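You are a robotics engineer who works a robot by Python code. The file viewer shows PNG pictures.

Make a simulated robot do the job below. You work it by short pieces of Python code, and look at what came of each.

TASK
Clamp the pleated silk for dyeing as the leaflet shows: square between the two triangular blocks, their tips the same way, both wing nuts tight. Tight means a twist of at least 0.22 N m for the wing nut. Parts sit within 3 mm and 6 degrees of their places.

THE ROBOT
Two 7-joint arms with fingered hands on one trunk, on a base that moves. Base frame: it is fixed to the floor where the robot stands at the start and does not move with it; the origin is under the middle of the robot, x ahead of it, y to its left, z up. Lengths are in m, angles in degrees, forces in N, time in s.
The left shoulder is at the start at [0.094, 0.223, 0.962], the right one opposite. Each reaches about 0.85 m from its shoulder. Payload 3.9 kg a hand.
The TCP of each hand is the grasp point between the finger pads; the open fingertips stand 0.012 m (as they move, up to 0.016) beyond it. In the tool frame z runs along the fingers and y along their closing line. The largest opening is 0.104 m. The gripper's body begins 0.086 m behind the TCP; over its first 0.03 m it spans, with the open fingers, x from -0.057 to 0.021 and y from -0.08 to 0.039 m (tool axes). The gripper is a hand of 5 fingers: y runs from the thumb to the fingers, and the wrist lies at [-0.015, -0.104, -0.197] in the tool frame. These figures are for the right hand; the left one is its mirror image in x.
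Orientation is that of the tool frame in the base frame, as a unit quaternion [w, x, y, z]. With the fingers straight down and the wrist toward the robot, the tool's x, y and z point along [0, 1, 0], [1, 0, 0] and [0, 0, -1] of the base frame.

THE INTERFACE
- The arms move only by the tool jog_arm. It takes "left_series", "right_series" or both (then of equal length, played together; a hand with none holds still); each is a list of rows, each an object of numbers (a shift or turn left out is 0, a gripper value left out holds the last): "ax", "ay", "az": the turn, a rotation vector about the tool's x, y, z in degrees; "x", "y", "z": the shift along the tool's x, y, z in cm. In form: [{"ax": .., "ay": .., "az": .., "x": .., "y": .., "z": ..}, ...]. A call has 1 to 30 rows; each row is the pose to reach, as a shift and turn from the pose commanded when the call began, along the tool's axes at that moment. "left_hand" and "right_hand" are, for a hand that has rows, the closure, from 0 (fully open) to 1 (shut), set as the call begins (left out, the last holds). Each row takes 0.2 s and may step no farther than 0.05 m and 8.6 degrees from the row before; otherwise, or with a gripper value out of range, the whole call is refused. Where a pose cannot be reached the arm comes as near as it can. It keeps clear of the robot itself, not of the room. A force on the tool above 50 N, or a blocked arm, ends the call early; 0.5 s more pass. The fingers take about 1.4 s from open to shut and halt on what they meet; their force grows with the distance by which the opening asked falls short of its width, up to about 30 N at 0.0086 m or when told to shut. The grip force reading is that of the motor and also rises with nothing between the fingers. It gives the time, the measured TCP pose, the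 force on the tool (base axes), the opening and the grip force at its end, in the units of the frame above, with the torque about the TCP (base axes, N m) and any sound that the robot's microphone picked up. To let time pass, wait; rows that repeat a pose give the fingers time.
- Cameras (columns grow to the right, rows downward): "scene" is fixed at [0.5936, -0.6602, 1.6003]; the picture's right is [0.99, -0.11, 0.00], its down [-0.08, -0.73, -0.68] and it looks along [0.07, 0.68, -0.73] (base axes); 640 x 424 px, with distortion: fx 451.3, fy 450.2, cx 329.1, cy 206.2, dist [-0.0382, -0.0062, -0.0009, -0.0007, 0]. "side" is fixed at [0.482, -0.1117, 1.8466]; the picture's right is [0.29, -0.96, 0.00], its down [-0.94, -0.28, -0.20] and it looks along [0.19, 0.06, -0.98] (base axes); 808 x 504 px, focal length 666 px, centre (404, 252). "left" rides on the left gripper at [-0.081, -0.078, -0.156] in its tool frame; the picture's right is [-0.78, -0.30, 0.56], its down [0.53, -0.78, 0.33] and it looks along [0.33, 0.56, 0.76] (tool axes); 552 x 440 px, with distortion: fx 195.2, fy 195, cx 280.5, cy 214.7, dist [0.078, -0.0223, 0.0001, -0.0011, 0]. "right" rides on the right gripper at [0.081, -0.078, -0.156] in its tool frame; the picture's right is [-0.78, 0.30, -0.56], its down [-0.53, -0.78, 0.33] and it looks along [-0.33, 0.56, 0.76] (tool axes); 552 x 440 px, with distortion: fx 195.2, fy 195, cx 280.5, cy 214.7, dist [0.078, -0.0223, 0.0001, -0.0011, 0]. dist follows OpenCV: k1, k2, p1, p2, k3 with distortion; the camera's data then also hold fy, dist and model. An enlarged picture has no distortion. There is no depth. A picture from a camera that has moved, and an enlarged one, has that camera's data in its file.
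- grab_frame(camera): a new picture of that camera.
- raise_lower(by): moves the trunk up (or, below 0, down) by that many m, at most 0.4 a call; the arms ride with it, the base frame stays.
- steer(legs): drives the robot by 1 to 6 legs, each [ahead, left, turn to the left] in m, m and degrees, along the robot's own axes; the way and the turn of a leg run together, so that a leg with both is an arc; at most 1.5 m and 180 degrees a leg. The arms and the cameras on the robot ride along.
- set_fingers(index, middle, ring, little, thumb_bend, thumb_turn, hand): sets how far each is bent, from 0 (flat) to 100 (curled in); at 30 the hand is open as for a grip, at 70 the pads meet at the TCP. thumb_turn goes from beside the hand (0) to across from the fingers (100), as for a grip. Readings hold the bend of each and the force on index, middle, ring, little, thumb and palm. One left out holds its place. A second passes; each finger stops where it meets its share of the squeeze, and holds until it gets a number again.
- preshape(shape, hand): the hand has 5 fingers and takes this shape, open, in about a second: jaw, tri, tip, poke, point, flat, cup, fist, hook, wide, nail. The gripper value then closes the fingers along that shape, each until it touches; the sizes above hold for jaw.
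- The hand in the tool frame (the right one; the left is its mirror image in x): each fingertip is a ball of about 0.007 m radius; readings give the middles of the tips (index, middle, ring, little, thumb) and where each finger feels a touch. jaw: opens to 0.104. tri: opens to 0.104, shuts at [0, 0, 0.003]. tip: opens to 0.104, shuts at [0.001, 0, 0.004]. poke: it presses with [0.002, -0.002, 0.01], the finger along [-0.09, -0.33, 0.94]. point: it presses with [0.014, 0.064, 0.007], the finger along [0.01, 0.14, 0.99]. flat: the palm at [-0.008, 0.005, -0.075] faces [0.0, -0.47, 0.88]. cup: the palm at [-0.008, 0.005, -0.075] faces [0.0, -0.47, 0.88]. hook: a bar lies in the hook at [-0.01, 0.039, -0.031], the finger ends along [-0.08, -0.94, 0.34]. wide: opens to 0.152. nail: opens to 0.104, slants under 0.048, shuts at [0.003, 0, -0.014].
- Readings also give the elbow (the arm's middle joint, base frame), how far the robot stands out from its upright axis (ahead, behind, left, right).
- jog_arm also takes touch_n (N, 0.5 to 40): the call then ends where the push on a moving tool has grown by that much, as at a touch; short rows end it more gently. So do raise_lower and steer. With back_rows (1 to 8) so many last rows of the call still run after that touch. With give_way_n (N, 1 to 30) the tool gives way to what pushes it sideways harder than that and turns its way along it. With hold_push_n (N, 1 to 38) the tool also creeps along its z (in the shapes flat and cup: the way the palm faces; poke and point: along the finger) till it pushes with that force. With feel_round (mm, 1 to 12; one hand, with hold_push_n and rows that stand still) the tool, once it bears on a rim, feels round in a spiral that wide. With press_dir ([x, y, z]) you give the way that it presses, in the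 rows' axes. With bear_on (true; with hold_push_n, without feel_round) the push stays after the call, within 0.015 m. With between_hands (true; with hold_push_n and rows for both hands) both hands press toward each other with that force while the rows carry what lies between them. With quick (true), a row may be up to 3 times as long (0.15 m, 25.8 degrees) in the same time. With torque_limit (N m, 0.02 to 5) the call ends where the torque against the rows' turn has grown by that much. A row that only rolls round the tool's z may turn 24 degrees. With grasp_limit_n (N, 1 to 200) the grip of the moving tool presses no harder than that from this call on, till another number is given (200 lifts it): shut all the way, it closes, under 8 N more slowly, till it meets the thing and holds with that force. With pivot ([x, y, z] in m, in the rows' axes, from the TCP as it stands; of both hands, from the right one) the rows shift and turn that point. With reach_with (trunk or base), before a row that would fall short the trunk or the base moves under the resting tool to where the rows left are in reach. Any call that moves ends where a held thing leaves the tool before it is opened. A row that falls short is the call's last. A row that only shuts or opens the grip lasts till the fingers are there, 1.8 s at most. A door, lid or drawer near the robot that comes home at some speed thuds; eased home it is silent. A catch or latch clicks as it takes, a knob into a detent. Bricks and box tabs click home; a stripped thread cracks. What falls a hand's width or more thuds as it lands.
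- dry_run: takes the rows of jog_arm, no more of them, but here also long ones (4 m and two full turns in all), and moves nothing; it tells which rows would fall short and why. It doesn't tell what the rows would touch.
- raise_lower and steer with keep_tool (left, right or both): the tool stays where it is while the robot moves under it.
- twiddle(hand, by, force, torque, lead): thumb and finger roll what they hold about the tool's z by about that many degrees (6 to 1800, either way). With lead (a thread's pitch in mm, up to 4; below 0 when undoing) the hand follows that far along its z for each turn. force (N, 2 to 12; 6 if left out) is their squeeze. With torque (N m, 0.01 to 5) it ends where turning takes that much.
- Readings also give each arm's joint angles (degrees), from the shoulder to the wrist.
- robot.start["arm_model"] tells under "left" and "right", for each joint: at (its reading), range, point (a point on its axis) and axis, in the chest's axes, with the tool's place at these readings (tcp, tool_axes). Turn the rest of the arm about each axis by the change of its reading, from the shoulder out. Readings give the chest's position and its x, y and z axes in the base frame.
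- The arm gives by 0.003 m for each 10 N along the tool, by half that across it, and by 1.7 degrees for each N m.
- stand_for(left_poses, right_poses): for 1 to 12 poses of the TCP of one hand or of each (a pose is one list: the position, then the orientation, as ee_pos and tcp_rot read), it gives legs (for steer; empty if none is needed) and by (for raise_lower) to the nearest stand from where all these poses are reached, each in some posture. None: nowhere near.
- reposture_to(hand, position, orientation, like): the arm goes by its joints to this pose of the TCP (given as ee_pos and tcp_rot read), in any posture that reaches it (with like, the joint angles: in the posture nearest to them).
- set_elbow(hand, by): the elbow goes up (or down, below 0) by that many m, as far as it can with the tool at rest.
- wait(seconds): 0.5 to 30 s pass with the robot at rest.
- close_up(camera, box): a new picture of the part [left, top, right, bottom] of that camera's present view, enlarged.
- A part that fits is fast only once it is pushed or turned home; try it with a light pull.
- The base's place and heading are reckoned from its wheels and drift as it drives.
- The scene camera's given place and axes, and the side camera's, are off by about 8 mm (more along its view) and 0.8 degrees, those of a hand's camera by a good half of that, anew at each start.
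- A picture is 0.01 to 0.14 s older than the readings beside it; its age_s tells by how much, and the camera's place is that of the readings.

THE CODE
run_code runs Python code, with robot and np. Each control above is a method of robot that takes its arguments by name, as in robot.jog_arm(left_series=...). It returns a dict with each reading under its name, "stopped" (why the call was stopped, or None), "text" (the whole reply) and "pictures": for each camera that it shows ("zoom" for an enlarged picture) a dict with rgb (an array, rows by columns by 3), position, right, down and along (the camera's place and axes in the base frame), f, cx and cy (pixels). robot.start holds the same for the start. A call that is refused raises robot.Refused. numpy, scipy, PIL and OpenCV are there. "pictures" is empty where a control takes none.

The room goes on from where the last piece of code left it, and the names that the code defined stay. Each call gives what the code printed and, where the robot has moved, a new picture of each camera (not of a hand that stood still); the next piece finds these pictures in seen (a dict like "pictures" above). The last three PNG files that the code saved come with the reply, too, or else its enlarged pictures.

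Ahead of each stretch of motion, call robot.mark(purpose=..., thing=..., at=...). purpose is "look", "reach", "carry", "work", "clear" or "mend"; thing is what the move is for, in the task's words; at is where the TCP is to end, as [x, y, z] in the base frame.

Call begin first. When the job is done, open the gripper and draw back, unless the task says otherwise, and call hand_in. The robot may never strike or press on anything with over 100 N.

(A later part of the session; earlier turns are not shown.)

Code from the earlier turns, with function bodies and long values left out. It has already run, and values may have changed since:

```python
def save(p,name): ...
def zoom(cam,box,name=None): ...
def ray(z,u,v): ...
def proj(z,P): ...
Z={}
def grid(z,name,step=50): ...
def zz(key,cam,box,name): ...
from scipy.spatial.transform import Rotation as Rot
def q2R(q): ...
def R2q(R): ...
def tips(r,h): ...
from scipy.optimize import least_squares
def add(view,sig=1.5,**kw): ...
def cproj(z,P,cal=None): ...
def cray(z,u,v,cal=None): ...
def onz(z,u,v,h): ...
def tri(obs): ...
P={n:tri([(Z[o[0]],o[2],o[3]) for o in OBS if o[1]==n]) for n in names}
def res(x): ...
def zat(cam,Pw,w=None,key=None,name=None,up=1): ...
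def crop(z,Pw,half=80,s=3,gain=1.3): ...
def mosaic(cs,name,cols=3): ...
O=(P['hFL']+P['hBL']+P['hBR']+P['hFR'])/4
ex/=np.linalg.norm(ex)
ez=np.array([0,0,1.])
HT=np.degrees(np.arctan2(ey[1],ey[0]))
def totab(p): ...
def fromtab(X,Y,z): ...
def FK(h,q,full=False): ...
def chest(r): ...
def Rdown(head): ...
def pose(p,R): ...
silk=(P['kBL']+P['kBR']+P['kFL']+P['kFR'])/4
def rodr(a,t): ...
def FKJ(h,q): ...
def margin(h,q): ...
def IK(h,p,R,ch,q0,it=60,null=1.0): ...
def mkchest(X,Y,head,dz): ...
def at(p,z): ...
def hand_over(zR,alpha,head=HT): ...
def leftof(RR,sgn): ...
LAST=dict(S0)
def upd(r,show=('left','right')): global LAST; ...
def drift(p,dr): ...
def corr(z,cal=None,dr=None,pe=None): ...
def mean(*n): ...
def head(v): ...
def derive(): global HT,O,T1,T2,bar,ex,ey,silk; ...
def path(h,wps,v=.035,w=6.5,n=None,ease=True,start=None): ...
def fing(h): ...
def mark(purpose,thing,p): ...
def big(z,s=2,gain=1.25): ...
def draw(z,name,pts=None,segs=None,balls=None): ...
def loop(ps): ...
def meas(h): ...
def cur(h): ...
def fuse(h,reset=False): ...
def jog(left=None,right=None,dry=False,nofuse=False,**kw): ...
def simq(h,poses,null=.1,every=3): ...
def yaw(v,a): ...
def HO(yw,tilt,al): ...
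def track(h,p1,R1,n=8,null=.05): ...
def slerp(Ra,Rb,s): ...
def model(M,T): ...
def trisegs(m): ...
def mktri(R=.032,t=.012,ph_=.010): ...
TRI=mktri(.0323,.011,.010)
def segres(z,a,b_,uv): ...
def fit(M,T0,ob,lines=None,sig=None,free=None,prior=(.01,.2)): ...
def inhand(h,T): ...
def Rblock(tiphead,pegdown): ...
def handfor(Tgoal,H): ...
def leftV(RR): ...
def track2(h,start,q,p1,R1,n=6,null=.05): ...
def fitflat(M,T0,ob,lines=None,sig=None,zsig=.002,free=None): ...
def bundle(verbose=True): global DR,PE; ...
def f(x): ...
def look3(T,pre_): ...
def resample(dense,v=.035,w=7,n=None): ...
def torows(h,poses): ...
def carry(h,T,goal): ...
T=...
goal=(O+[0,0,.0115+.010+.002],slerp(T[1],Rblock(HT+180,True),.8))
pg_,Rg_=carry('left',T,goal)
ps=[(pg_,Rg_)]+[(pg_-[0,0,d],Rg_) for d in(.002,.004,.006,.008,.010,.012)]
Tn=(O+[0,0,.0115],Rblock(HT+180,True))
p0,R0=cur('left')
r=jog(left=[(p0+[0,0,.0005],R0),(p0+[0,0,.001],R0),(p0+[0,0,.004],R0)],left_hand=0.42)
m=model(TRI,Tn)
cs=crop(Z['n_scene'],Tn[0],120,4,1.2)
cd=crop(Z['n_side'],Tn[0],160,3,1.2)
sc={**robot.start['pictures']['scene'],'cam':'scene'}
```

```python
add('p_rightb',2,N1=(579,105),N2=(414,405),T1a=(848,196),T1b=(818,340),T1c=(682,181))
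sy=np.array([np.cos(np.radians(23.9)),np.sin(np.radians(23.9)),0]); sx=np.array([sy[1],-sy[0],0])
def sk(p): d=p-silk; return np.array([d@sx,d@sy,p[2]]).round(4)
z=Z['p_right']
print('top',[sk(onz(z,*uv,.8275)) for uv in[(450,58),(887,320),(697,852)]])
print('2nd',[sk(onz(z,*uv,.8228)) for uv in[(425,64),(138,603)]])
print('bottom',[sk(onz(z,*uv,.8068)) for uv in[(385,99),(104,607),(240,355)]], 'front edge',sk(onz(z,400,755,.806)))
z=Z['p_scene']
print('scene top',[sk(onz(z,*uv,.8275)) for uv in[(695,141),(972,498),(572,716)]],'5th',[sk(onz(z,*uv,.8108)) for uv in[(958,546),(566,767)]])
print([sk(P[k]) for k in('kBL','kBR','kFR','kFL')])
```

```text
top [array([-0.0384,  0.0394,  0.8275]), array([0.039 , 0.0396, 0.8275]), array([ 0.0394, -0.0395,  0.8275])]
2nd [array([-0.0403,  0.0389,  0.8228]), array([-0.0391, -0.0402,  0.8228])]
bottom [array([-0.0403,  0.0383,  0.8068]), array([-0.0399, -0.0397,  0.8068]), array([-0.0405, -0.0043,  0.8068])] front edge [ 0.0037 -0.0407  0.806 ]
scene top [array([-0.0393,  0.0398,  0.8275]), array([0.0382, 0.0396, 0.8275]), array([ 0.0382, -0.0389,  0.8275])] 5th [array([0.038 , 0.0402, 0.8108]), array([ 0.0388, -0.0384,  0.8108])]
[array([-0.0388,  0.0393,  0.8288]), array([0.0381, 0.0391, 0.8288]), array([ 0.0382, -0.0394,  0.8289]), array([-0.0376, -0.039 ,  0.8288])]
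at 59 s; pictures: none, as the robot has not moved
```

```python
SK={'tBL':np.array([-.038,.0397,.0228]),'tBR':np.array([.0397,.0397,.0228]),'tFR':np.array([.0397,-.0397,.0228]),'tFL':np.array([-.038,-.0397,.0228]),
    'bBL':np.array([-.0397,.0393,.002]),'bBR':np.array([.038,.0393,.002]),'bFR':np.array([.038,-.0397,.002]),'bFL':np.array([-.0397,-.0397,.002])}
def Rflat(hd): a=np.radians(hd); y=np.array([np.cos(a),np.sin(a),0]); return np.stack([np.cross(y,ez),y,ez],1)
def sksegs(m): return loop([m[k] for k in('tBL','tBR','tFR','tFL')])+loop([m[k] for k in('bBL','bBR','bFR','bFL')])
TS=(at(silk-.0006*sx-.0002*sy,.8048),Rflat(23.9))
Rs_=Rdown(23.9); gS=at(TS[0],.8235)+Rs_[:,1]*.001
p0,R0=cur('left'); Rw=Rdown(-36); pw=fromtab(-.26,0.0,.86)
pl=path('left',[(p0+[0,0,.075],R0),(fromtab(-.06,0,.955),slerp(R0,Rw,.4)),(fromtab(-.19,0,.94),Rw),(pw,Rw)],v=.04); n=len(pl); print(n)
for a,Ra in pl: print(totab(a).round(3))
simq('left',pl,.05,every=5)
prr=path('right',[(gS+[0,0,.04],Rs_),(gS,Rs_)],n=n)
d=robot.dry_run(left_series=torows('left',pl),right_series=torows('right',prr)); print(d['text'])
```

```text
12
[0.003 0.003 0.856]
[0.003 0.003 0.889]
[-0.002  0.003  0.926]
[-0.033  0.001  0.948]
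[-0.071 -0.     0.955]
[-0.109 -0.     0.953]
[-0.148 -0.     0.948]
[-0.186 -0.     0.941]
[-0.219 -0.     0.922]
[-0.242 -0.     0.892]
[-0.255 -0.     0.87 ]
[-0.26 -0.    0.86]
   left 0 [ 58.  45. -57. 110.  71. -66. -15.] 0.0 elbow [-0.29 -0.27  1.  ]
   left 5 [ 65.  58. -47. 103.  93. -76. -27.] 0.0 elbow [-0.33 -0.3   1.05]
   left 10 [ 56.  64. -45.  81. 104. -75. -57.] 0.0 elbow [-0.35 -0.35  1.04]
   left 11 [ 55.  64. -46.  80. 104. -74. -59.] 0.0 elbow [-0.35 -0.35  1.04]
every row is in reach
left fingertips at the last pose, as now bent (base frame): [[0.496, 0.431, 0.857], [0.507, 0.445, 0.857], [0.48, 0.484, 0.916], [0.486, 0.495, 0.923], [0.439, 0.483, 0.858]]
right fingertips at the last pose, as now bent (base frame): [[0.778, -0.225, 0.82], [0.762, -0.242, 0.871], [0.765, -0.258, 0.879], [0.769, -0.268, 0.886], [0.745, -0.239, 0.821]]
at 59 s; pictures: scene, side
```

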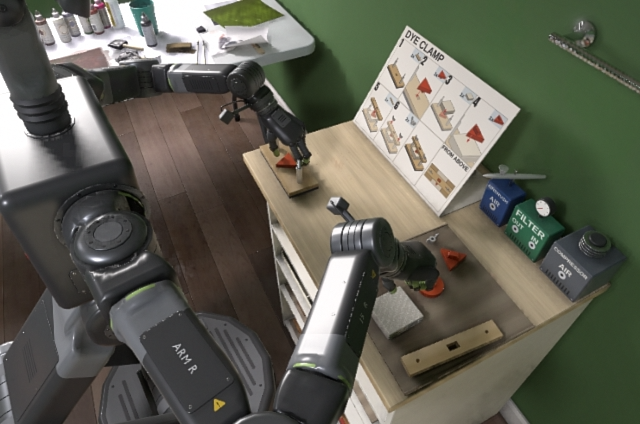

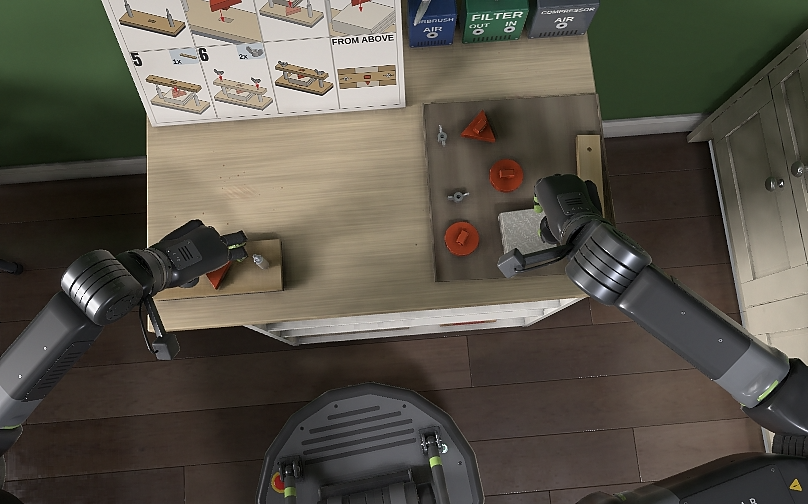

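```python
mark('reach','pleated silk',gS)
upd(robot.preshape(shape='tri',hand='right'),['right']); fuse('right')
prr=path('right',[(gS+[0,0,.04],Rs_),(gS,Rs_)],n=n)
r=jog(left=pl,right=prr,right_hand=0.04); fing('right')
if not r['stopped']:
    r=jog(right=[cur('right')]*2,right_hand=1.0,grasp_limit_n=8); fing('right'); print(r.get('right_touch'))
Z['q_right']=big(zat('right',TS[0]+[0,0,.02],w=170)); m=model(SK,TS); draw(Z['q_right'],'a.png',segs=sksegs(m),balls=tips(LAST,'right')[[0,1,4]])
Z['q_left']=big(zat('left',O+[0,0,.03],w=140)); draw(Z['q_left'],'b.png',pts=[P[k] for k in('bBR','bFR','bFL','bBL','tipR','tipL')])
print({k:cproj(Z['q_left'],P[k]).round(0).tolist() for k in('bBR','bFR','bFL','bBL','tipR','tipL')})
```

```text
t 60.2 stopped: None
  right p [0.7606, -0.2338, 0.919] head 24.1 z [ 0.001  0.002 -1.   ] F [0.4, -0.1, 0.6] T [-0.02, 0.0, 0.02] gap 0.0953 grip 0.1 q [92.2, 86.8, -90.0, 126.7, 60.5, -62.8, 51.3]
    right meas-cmd mm [ 0.1 -0.6 -0.7] deg [-0.07  0.05 -0.06]
t 63.8 stopped: None
  left p [0.4685, 0.4619, 0.8593] head -36.0 z [ 0.004  0.002 -1.   ] F [0.0, -0.3, -0.3] T [0.0, -0.01, 0.01] gap 0.0605 grip 0.0 q [52.7, 64.1, -42.9, 80.6, 102.9, -74.5, -58.8]
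  right p [0.7606, -0.2311, 0.8236] head 24.1 z [ 0.002 -0.001 -1.   ] F [0.4, 0.4, -0.1] T [0.02, 0.03, 0.03] gap 0.0975 grip 0.1 q [79.9, 83.4, -96.6, 122.8, 43.0, -50.7, 62.0]
    left meas-cmd mm [-2.9  1.8 -0.7] deg [-0.1  0.2 -0. ]
    right meas-cmd mm [-0.5  1.   0.1] deg [-0.06 -0.1  -0.18]
   ["left joints allow a turn about the tool's z of: [120.0, -210.0]", "right joints allow a turn about the tool's z of: [120.0, -210.0]"]
right tips [[0.0078, 0.0572, 0.0038], [-0.0091, 0.0572, 0.0034], [-0.0247, -0.0074, -0.0554], [-0.0361, -0.008, -0.0624], [-0.0002, -0.0586, 0.0023]] bend [32.0, 32.0, 95.0, 96.0, 14.0, 98.0] forces [0.1, 0.1, 0.1, 0.0, 0.1, 0.0]
t 65.8 stopped: None
  right p [0.7602, -0.2314, 0.8243] head 24.1 z [ 0.003  0.001 -1.   ] F [0.4, -0.2, 0.4] T [0.02, 0.0, 0.0] gap 0.0795 grip 8.2 q [79.9, 83.5, -96.6, 122.8, 43.0, -50.6, 62.0]
    right meas-cmd mm [-0.8  0.5  0.8] deg [-0.14 -0.01 -0.14]
   ["right joints allow a turn about the tool's z of: [120.0, -210.0]"]
right tips [[0.0089, 0.0421, 0.005], [-0.0096, 0.0424, 0.0029], [-0.025, -0.0071, -0.0622], [-0.0359, -0.0079, -0.0679], [0.0003, -0.0487, 0.0042]] bend [43.0, 43.0, 99.0, 100.0, 37.0, 98.0] forces [3.1, 3.5, 0.0, 0.0, 6.9, 0.0]
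[[0.0087, 0.0373, 0.0038], [-0.0093, 0.0371, 0.0034], None, None, [0.0009, -0.0441, -0.0013]]
{'bBR': [496.0, 323.0], 'bFR': [870.0, 93.0], 'bFL': [805.0, 956.0], 'bBL': [367.0, 1090.0], 'tipR': [484.0, -135.0], 'tipL': [353.0, 541.0]}
at 66 s; pictures: scene, right, left, side, a.png, b.png
```

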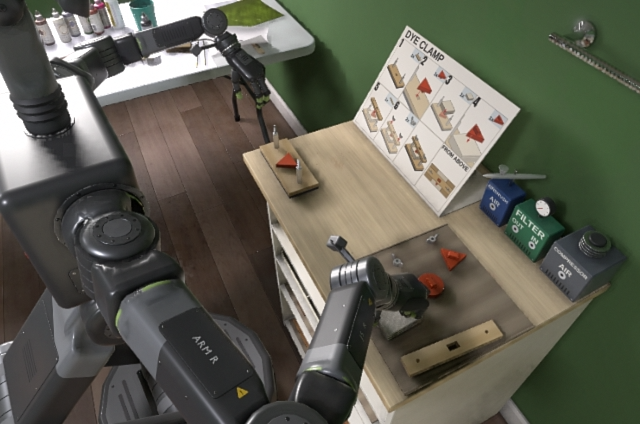

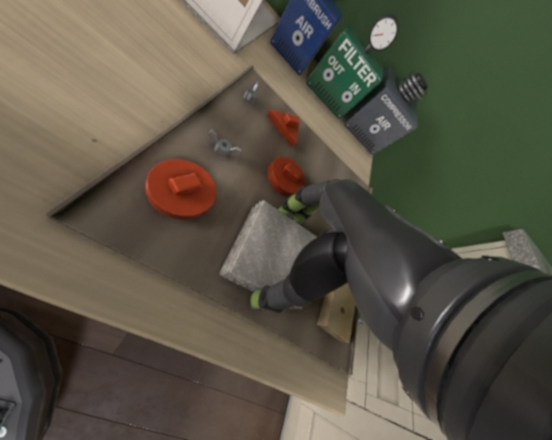

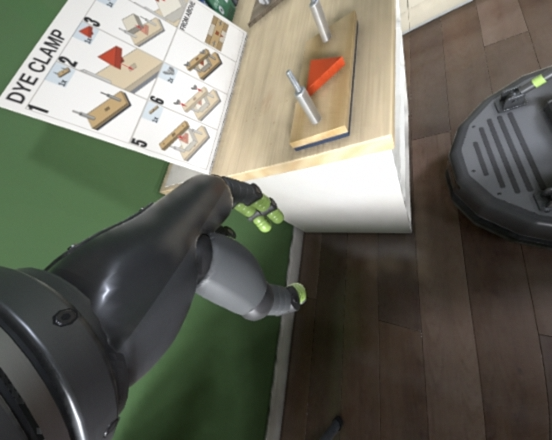

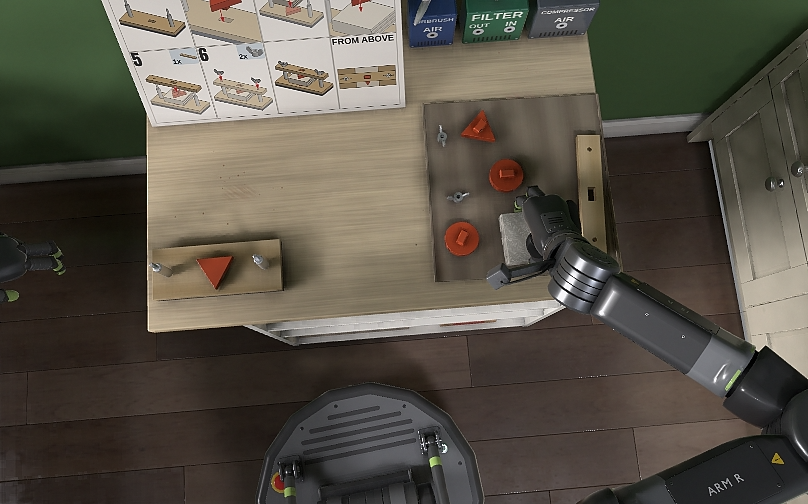

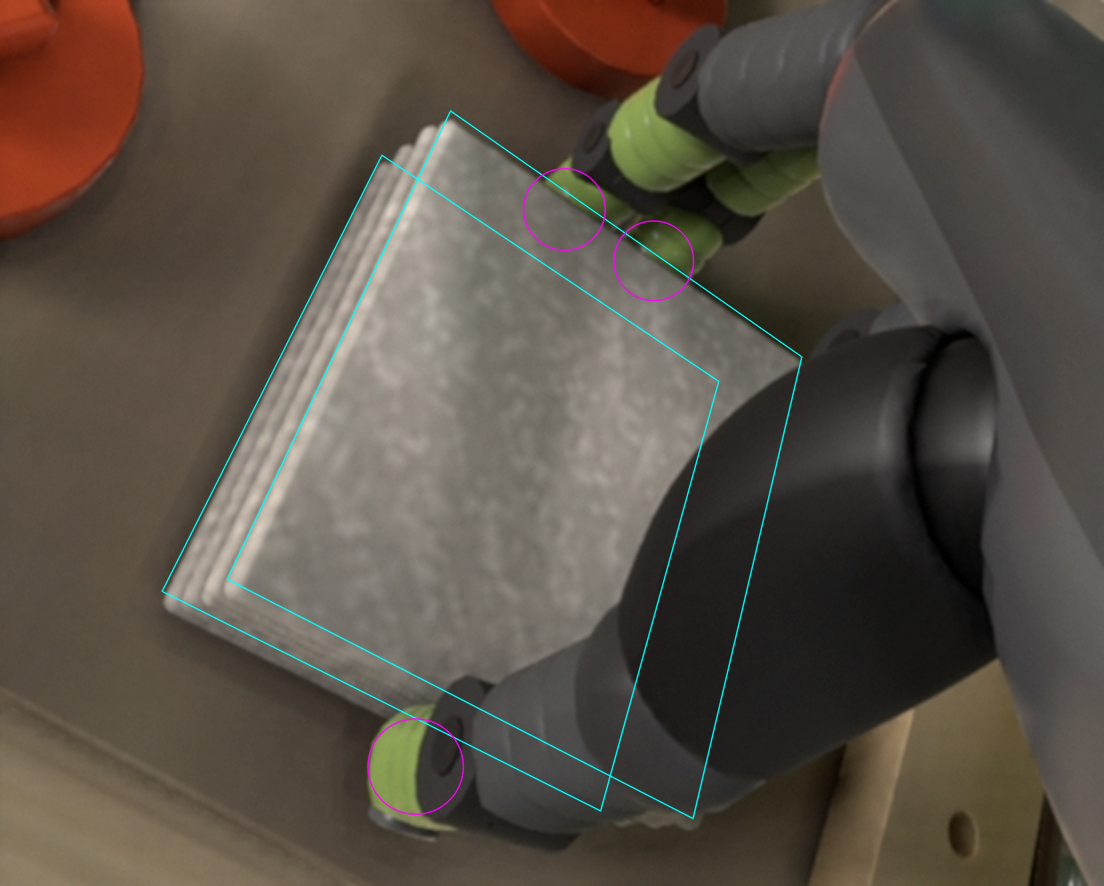

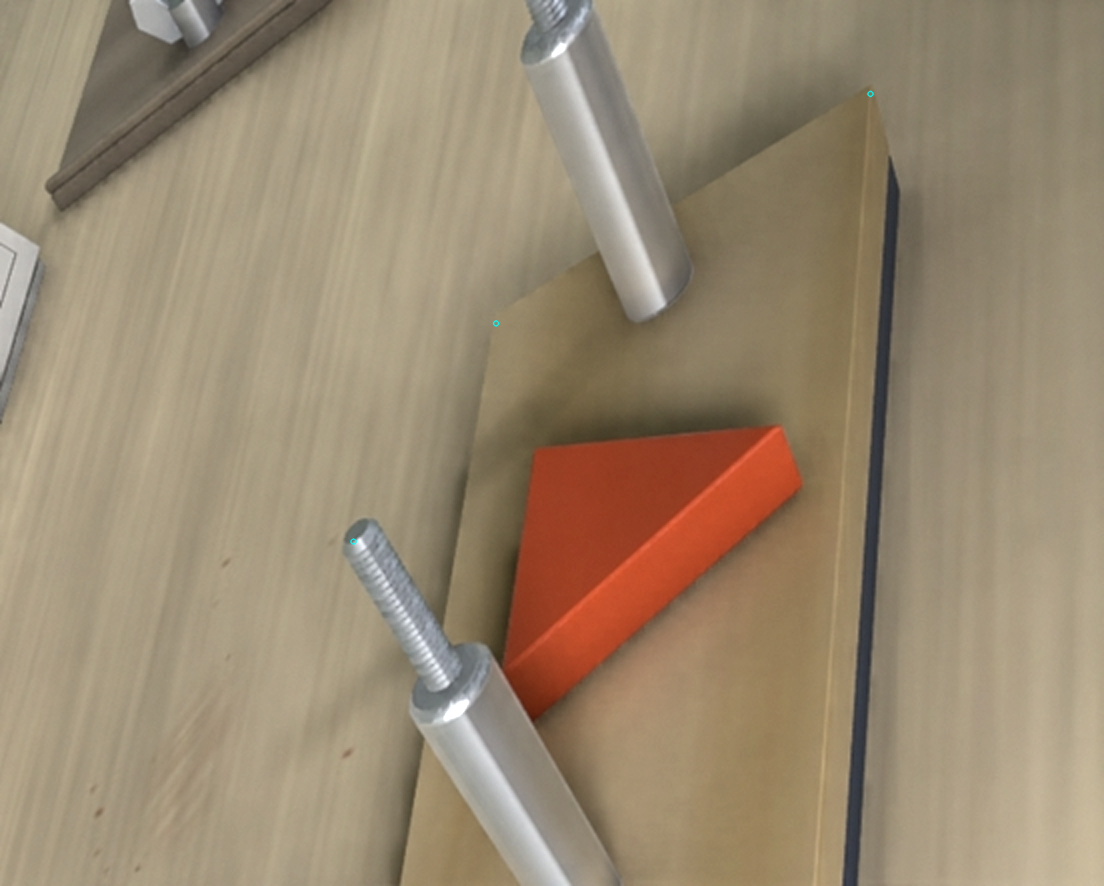

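```python
Z['q_side']=zat('side',O); Z['q_scene']=zat('scene',O+[0,0,.03])
Z['q_left']['grp']='L12'
add('q_left',2,bBR=(495,318),bFR=(872,86),tipL=(359,528))
HS=(np.array([0,-.003,.0192]),Rdown(23.9).T@Rflat(23.9))
goal=(O+[0,0,.012+.008],Rflat(HT)); pg_,Rg_=handfor(goal,HS); p0,R0=cur('right')
ps=path('right',[(p0+[0,0,.035],R0),(fromtab(.40,.01,.935),R0),(fromtab(.08,0.003,.95),Rg_),(at(pg_,.915),Rg_),(pg_,Rg_)],v=.04); print(len(ps))
for a,Ra in ps[-9:]: print(totab(a).round(3))
simq('right',ps,.05,every=6)
d=robot.dry_run(right_series=torows('right',ps)); print(d['text'])
```

```text
18
[0.201 0.005 0.948]
[0.162 0.004 0.949]
[0.124 0.003 0.95 ]
[0.085 0.003 0.95 ]
[0.047 0.003 0.945]
[0.011 0.003 0.93 ]
[0.    0.003 0.896]
[0.    0.003 0.871]
[0.    0.003 0.859]
   right 0 [ 82.  84. -95. 123.  47. -53.  60.] 0.0 elbow [ 0.71 -0.3   1.12]
   right 6 [ 93.  56. -87. 130.  55. -85.  80.] 0.0 elbow [ 0.63 -0.16  1.13]
   right 12 [ 97.  11. -89. 105.  56. -97.  98.] 0.0 elbow [ 0.4  -0.06  1.14]
   right 17 [ 89.  -4. -98.  87.  49. -89. 102.] 0.0 elbow [ 0.31 -0.08  1.1 ]
every row is in reach
right fingertips at the last pose, as now bent (base frame): [[0.607, 0.243, 0.854], [0.613, 0.227, 0.855], [0.573, 0.194, 0.921], [0.577, 0.183, 0.927], [0.525, 0.202, 0.856]]
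at 66 s; pictures: scene, side, 269_zoom.png, 271_zoom.png
```

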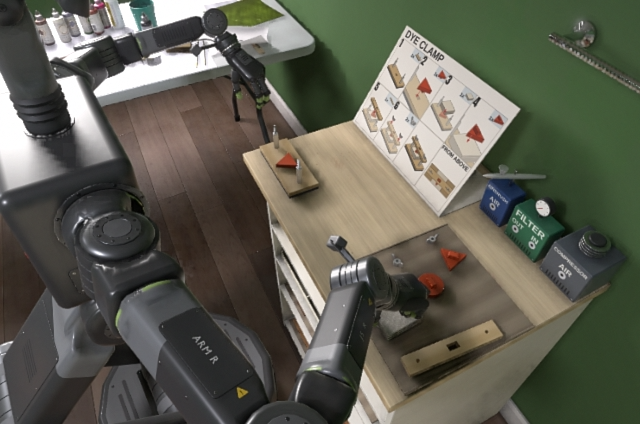

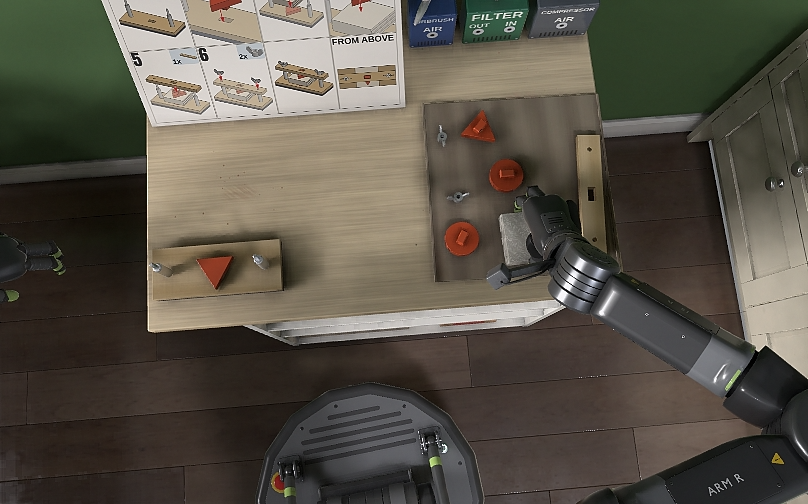

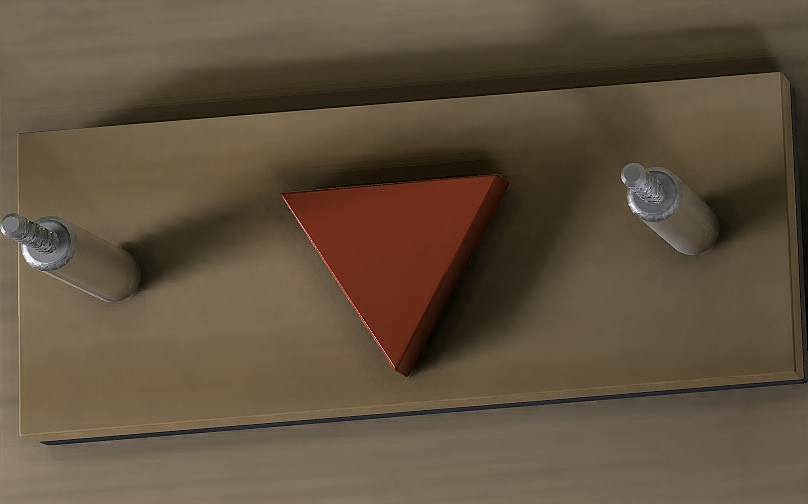

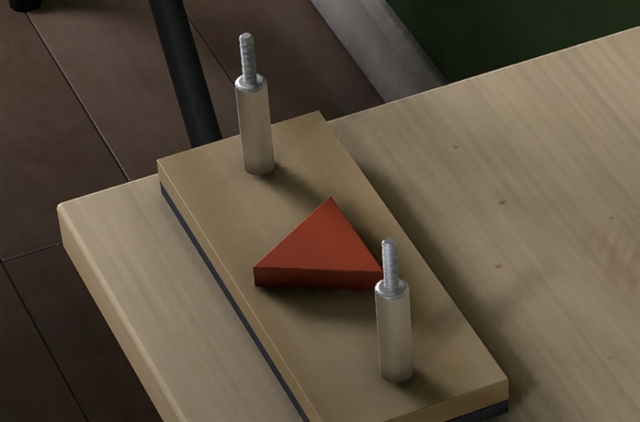

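```python
add('q_side',1.2,bBL=(19,133),bBR=(781,72),bFR=(795,372),bFL=(21,436),tipL=(11,224),tipR=(633,174))
add('q_scene',1.2,bFL=(157,161),bBL=(318,111),bBR=(508,380),tipL=(246,36),tipR=(389,241))
mark('carry','pleated silk',pg_-[0,0,.008])
r=jog(right=ps); fing('right')
pR,R_=meas('right'); TS=(pR+R_@HS[0],R_@HS[1]); m=model(SK,TS); bp=[P[k] for k in('bBR','bFR','bFL','bBL','tipR','tipL')]
Z['t_right']=big(zat('right',O+[0,0,.03]-.02*ex,w=260)); draw(Z['t_right'],'a.png',pts=bp+list(m.values()))
Z['t_left']=big(zat('left',O+[0,0,.03],w=140)); draw(Z['t_left'],'b.png',pts=bp+list(m.values()))
Z['t_side']=zat('side',O); Z['t_scene']=zat('scene',O+[0,0,.03])
mosaic([draw(Z[k],None,pts=bp+list(m.values())) for k in('t_side','t_scene')],'c.png',cols=1)
for v in('t_right','t_left','t_side','t_scene'): print(v,{k:cproj(Z[v],p).round(0).tolist() for k,p in {**m,**{k:P[k] for k in('bBR','bFR','bFL','bBL','tipR','tipL')}}.items()})
```

```text
t 70.5 stopped: None
  right p [0.5727, 0.2186, 0.8584] head 21.6 z [ 0.001  0.002 -1.   ] F [0.0, -0.7, 0.3] T [0.03, 0.01, -0.03] gap 0.0786 grip 8.3 q [85.8, -3.2, -94.0, 88.8, 44.8, -92.4, 99.6]
    right meas-cmd mm [ 3.  -0.7 -0.5] deg [-0.09  0.06 -0.06]
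   ["right joints allow a turn about the tool's z of: [60.0, -160.0]"]
right tips [[0.0071, 0.0418, 0.004], [-0.0096, 0.0424, 0.0029], [-0.0244, -0.0048, -0.0659], [-0.0378, -0.0056, -0.0704], [0.0003, -0.0487, 0.0042]] bend [43.0, 43.0, 100.0, 100.0, 37.0, 99.0] forces [3.1, 3.1, 0.1, 0.0, 6.4, 0.0]
t_right {'tBL': [576.0, 253.0], 'tBR': [810.0, 415.0], 'tFR': [737.0, 721.0], 'tFL': [428.0, 565.0], 'bBL': [288.0, 186.0], 'bBR': [846.0, 540.0], 'bFR': [797.0, 806.0], 'bFL': [74.0, 460.0], 'tipR': [971.0, 610.0], 'tipL': [392.0, 239.0]}
t_left {'tBL': [276.0, 641.0], 'tBR': [341.0, 328.0], 'tFR': [758.0, 56.0], 'tFL': [722.0, 404.0], 'bBL': [367.0, 1091.0], 'bBR': [494.0, 326.0], 'bFR': [869.0, 95.0], 'bFL': [807.0, 955.0], 'tipR': [484.0, -135.0], 'tipL': [354.0, 537.0]}
t_side {'tBL': [209.0, 69.0], 'tBR': [519.0, 44.0], 'tFR': [530.0, 356.0], 'tFL': [215.0, 382.0], 'bBL': [19.0, 133.0], 'bBR': [780.0, 72.0], 'bFR': [795.0, 372.0], 'bFL': [20.0, 434.0], 'tipR': [633.0, 174.0], 'tipL': [12.0, 224.0]}
t_scene {'tBL': [375.0, 114.0], 'tBR': [451.0, 218.0], 'tFR': [275.0, 276.0], 'tFL': [205.0, 166.0], 'bBL': [319.0, 111.0], 'bBR': [507.0, 379.0], 'bFR': [332.0, 440.0], 'bFL': [157.0, 160.0], 'tipR': [388.0, 241.0], 'tipL': [246.0, 35.0]}
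at 71 s; pictures: scene, right, side, a.png, b.png, c.png
```

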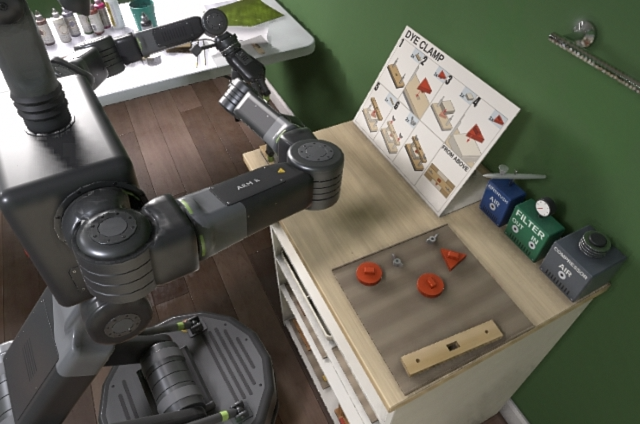

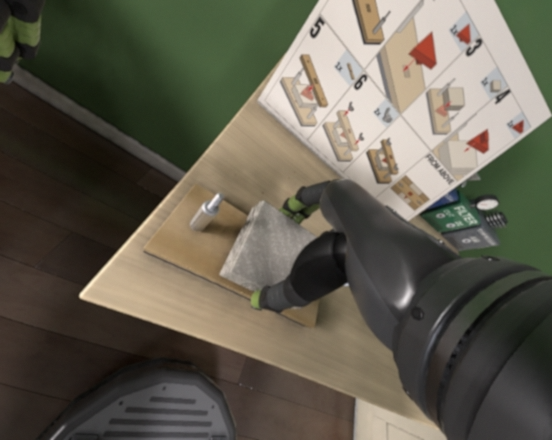

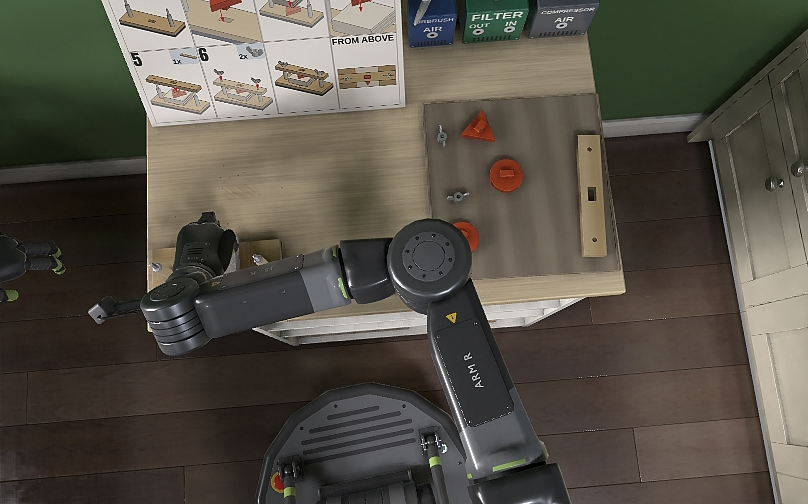

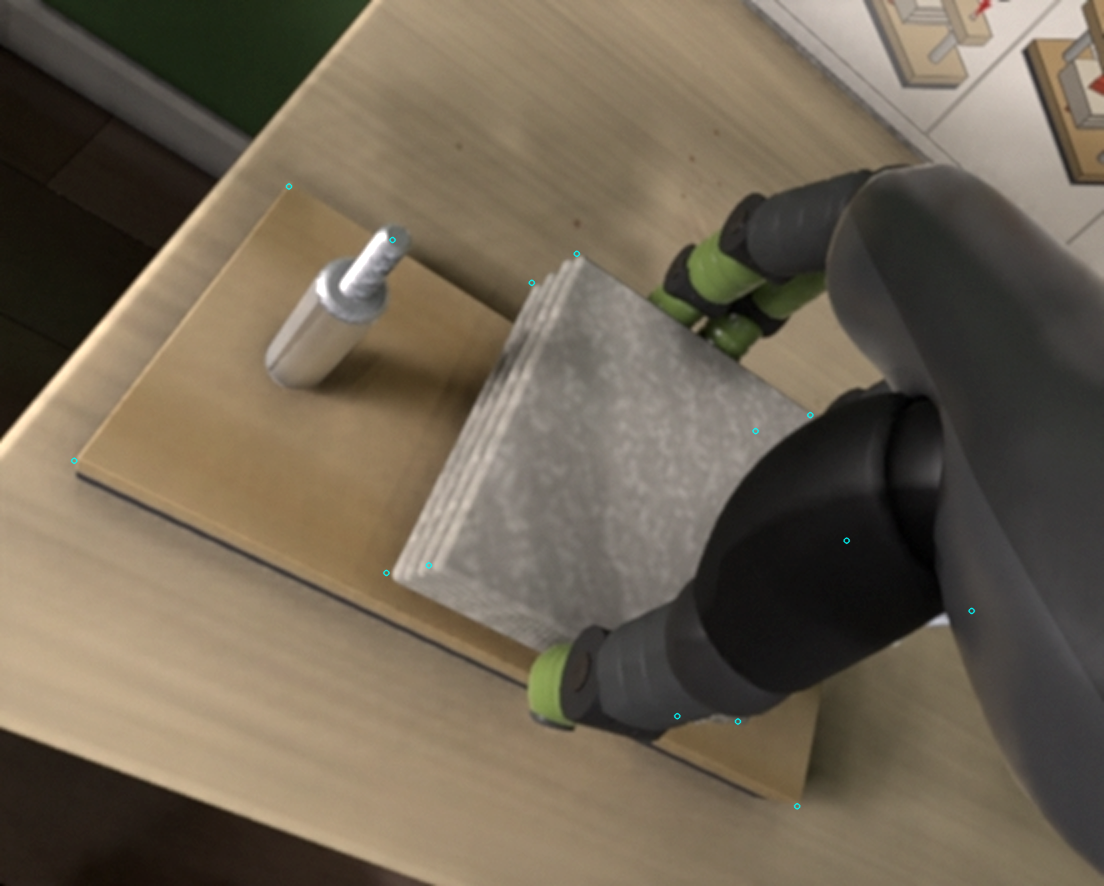

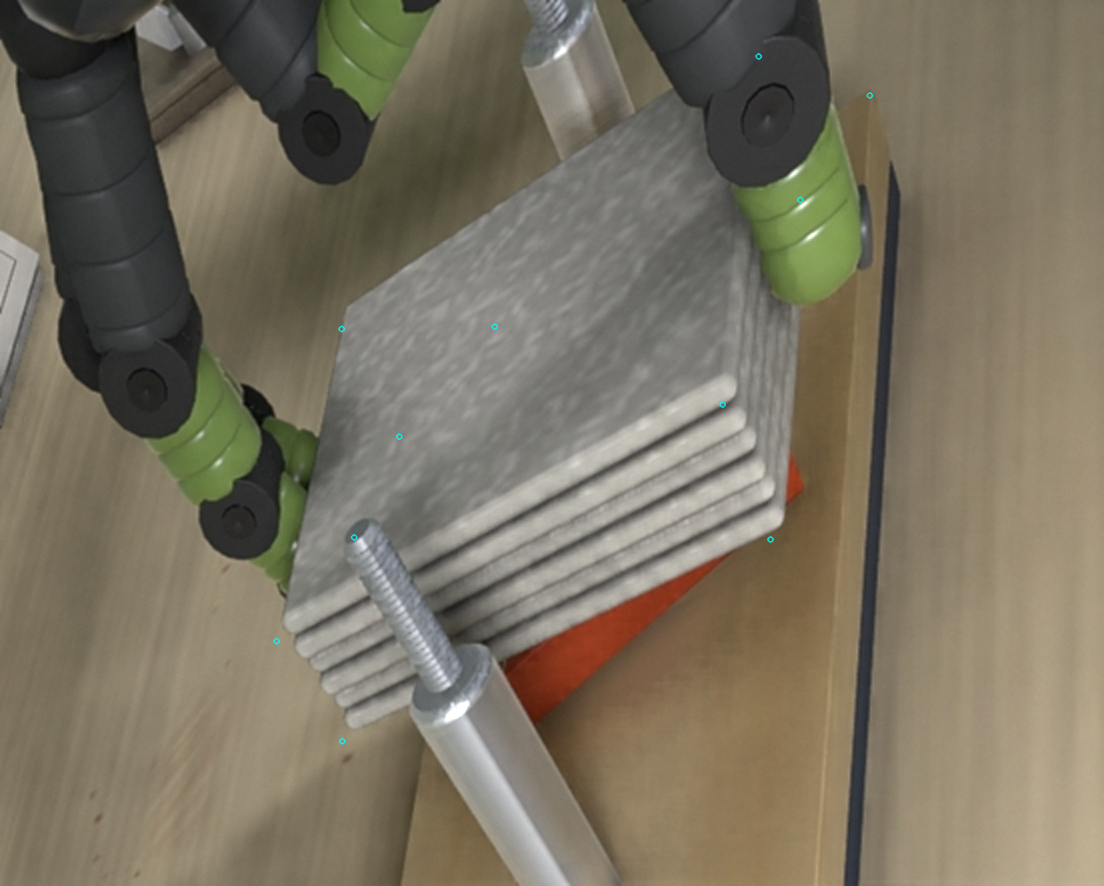

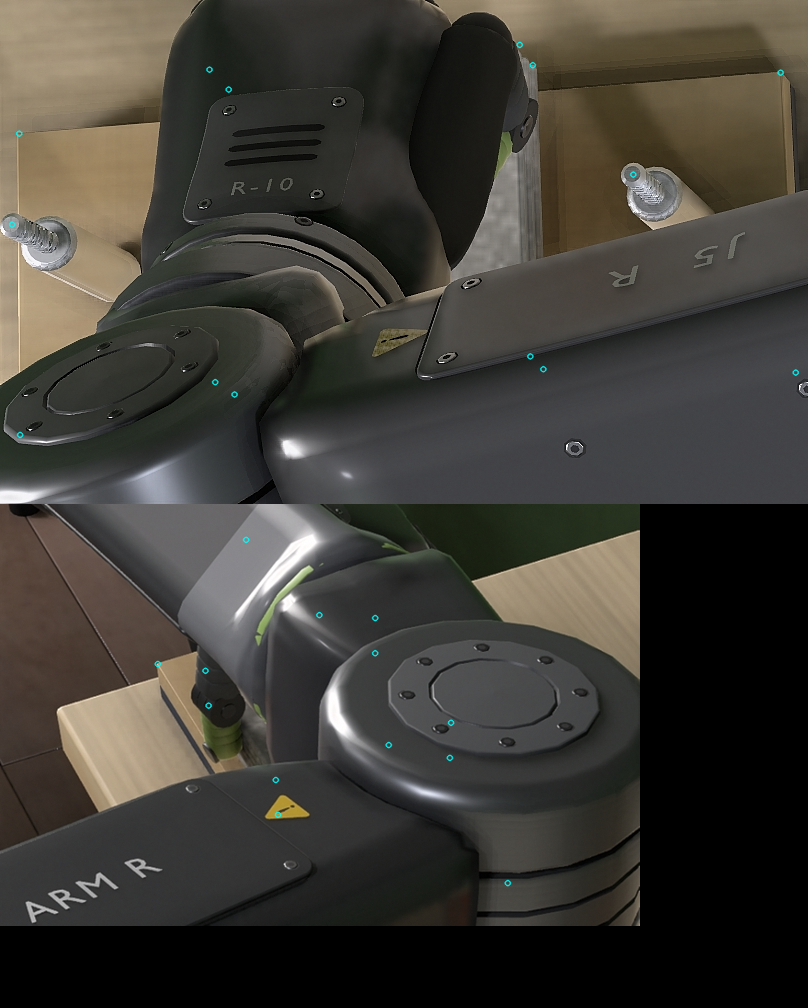

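```python
Z['t_right']['grp']='R13'; Z['t_left']['grp']='L12'
add('t_right',2,bBL=(290,187),bFL=(76,460),bFR=(801,803),tipL=(394,236)); add('t_left',2,tipL=(361,529))
bundle(); derive()
def raydist(z,uv,a,b_):
    p,d=cray(z,*uv); n=np.cross(d,b_-a); n/=np.linalg.norm(n); return abs((p-a)@n)
def silkfit(T0,obs,level=False):
    def mk(x):
        hx,hy,sg,t=.038+x[6],.038+x[7],.0007+x[8],.022+x[9]
        return {'tBL':[-hx+2*sg,hy,t],'tBR':[hx,hy,t],'tFR':[hx,-hy,t],'tFL':[-hx+2*sg,-hy,t],'bBL':[-hx,hy,.002],'bBR':[hx-2*sg,hy,.002],'bFR':[hx-2*sg,-hy,.002],'bFL':[-hx,-hy,.002]}
    def f(x):
        T=(T0[0]+x[:3],T0[1]@Rot.from_rotvec(x[3:6]).as_matrix()); m=model({k:np.array(v) for k,v in mk(x).items()},T)
        r=[(raydist(Z[v],uv,m[a],m[b_])-.002)/.0003 for v,a,b_,uv in obs]
        return np.array(r+list(x[:3]/[.01,.01,.0007 if level else .002])+list(x[3:6]/[1e-3 if level else .03,1e-3 if level else .03,.1])+list(x[6:]/[.0005,.0005,.0005,.0005]))
    s=least_squares(f,np.zeros(10),x_scale=.001); x=s.x; sd=np.sqrt(np.diag(np.linalg.inv(s.jac.T@s.jac)))
    T=(T0[0]+x[:3],T0[1]@Rot.from_rotvec(x[3:6]).as_matrix())
    print('silk',totab(T[0]),'yaw',head(T[1][:,1])-HT,'tilt',np.degrees(x[3:5]).round(2),'shape',(x[6:]*1000).round(2),'sd',(sd[:3]*1000).round(2),'res',s.fun[:len(obs)].round(1))
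    return T
obs=[('t_right','tBL','tBR',(600,270)),('t_right','tBL','tBR',(790,402)),('t_right','bFL','bBL',(400,560)),('t_right','bFL','bBL',(520,315)),('t_right','bFL','bFR',(410,588)),('t_right','bFL','bFR',(520,643)),
('t_left','tBR','tFR',(360,298)),('t_left','tBR','tFR',(660,98)),('t_left','tBL','tBR',(340,335)),('t_left','tBL','tBR',(292,590)),('t_left','bBL','bFL',(380,719)),('t_left','bBL','bFL',(740,546)),('t_left','bFL','bFR',(785,500)),('t_left','bFL','bFR',(798,340)),
('t_side','bBR','bFR',(537,100)),('t_side','bBR','bFR',(542,250))]
TS=silkfit((TS[0]+.002*ex+[0,0,.001],TS[1]),obs)
TL=fitflat(TRI,(O+[0,0,.0115],Rblock(HT+180,True)),{'q_side':dict(fp=(281,193),fm=(497,175),ft=(397,372)),'q_scene':dict(fp=(332,196),ft=(253,268),gt=(255,287)),'q_left':dict(ft=(779,425),fm=(535,450),gt=(802,485))})
print('lower block',totab(TL[0]),head(TL[1][:,0])+180-HT)
```

```text
scene [-1.7  1.9 -4.6] [ 0.05 -0.45 -0.92]
side [-2.8  4.   4.9] [ 0.08  0.28 -0.11]
left [1.2 1.1 4.5] [0.23 0.06 0.75]
right [ 1.8 -0.2 -9. ] [-0.23 -0.33  0.03]
drift [-3.2775  0.6738] 0.025612085355578556
  L0 [0.34 0.16 0.19] [-0.02  0.05  0.1 ]
  L10 [ 0.16  0.71 -0.47] [-0.04  0.02  0.01]
  L12 [-0.59  0.32  0.07] [-0.    0.02  0.05]
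  L3 [-0.13 -0.1  -0.02] [-0.   -0.05 -0.05]
  L7 [ 0.94 -0.34  0.08] [ 0.04  0.01 -0.05]
  R0 [-0.07 -0.1   0.04] [ 0.03  0.   -0.02]
  R11 [-0.   -0.16  0.03] [ 0.03  0.01 -0.  ]
  R13 [-0.14  0.58  0.02] [-0.03 -0.02  0.05]
  R2 [0.01 0.12 0.04] [-0.05  0.02  0.02]
  R3 [ 0.53 -0.25 -0.47] [ 0.04  0.02 -0.08]
  R4 [-0.18 -0.5   0.16] [ 0.02 -0.01  0.08]
  R7 [ 0.12  0.4  -0.65] [-0.05 -0.03 -0.06]
('r2_bar', 'rFL', 262, 296, 1.5) [-2.1  1. ]
('r3_silk', 'kBL', 252, 253, 1.5) [1.8 0.6]
('l7', 'tipR', 39, 694, 2.5) [2.  0.1]
('f_side', 'Fgt', 375, 113, 2) [ 0.  -3.1]
('r7', 'R7t', 618, 636, 9) [-2.  -1.3]
('q_left', 'tipL', 359, 528, 2) [-0.2  1.8]
rms 0.541812138321039
O [0.5668 0.2179 0.8199] HT 21.65845252090454 tips [0.5393 0.2873 0.8927] [0.5945 0.1483 0.8926] 0.14955645084223804 21.646070976964012
T1 [ 0.9126 -0.1117  0.8179] 66.58452058425648 T2 [ 0.9368 -0.207   0.8179] 58.862630765551096 silk [ 0.7608 -0.2329  0.829 ] bar [ 0.8558 -0.3129  0.8198] 16.700548984508725 N [ 0.8808 -0.0569  0.8167] [ 0.79   -0.1099  0.8167]
silk [0.0028 0.0012 0.8401] yaw -0.04333893518371568 tilt [-0.34 -0.4 ] shape [-0.25 -0.24  0.18  0.02] sd [0.3  0.31 0.33] res [ 0.3 -1.4 -0.5  0.2 -0.3  0.5  0.1 -0.2  1.3 -0.2  0.3  0.  -0.3 -0.1 -0.1 -0.1]
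fit d mm [-0.23 -0.18  0.49] deg [ 0.   -0.   -0.39] sd [0.19 0.2  0.21] [0.01 0.01 0.32] offs [] rms 0.45 max 1.3
lower block [ 0.0001 -0.0003  0.8319] 0.3868188064732365
at 71 s; pictures: none, as the robot has not moved
```

```python
goal=(at(O,.8319+.004),slerp(TS[1],Rflat(HT),.7)); pg_,Rg_=carry('right',TS,goal); p0,R0=cur('right')
ps=[((p0+pg_)/2+[0,0,.0005],slerp(R0,Rg_,.6)),(pg_,Rg_)]+[(pg_-[0,0,d],Rg_) for d in(.002,.0035,.005,.0065)]
r=jog(right=ps,touch_n=1.5,grasp_limit_n=4); fing('right'); print('down',pg_[2]-meas('right')[0][2])
TS=(at(O,.8319),Rflat(HT)); m=model(SK,TS)
Z['u_right']=big(zat('right',O+[0,0,.03]-.02*ex,w=260)); draw(Z['u_right'],'a.png',pts=bp+list(m.values()))
Z['u_left']=big(zat('left',O+[0,0,.03],w=140)); Z['u_left']['grp']='L12'; draw(Z['u_left'],'b.png',pts=bp+list(m.values()))
Z['u_side']=zat('side',O); draw(Z['u_side'],'c.png',pts=bp+list(m.values()))
```

```text
t 72.5 stopped: stopped in row 6 (right hand): the force on the tool changed by as much as was asked; the commanded pose now lies on the row's line, as far along as the tool got
  right p [0.5692, 0.2225, 0.8497] head 21.6 z [ 0.002 -0.001 -1.   ] F [-0.5, -0.7, 1.0] T [-0.02, -0.01, 0.01] gap 0.0799 grip 3.8 q [83.8, -4.0, -93.5, 87.5, 42.8, -92.6, 98.9]
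   ["right joints allow a turn about the tool's z of: [50.0, -160.0]", "stopped in row 6 (right hand): the force on the tool changed by as much as was asked; the commanded pose now lies on the row's line, as far along as the tool got"]
right tips [[0.0086, 0.0419, 0.0039], [-0.0096, 0.0424, 0.0029], [-0.0249, -0.0059, -0.0628], [-0.037, -0.0062, -0.0683], [0.0017, -0.0503, 0.0047]] bend [43.0, 43.0, 100.0, 100.0, 36.0, 98.0] forces [1.4, 1.8, 0.1, 0.1, 3.4, 0.1]
down 0.0049015643379884954
at 72 s; pictures: scene, right, side, a.png, b.png, c.png
```

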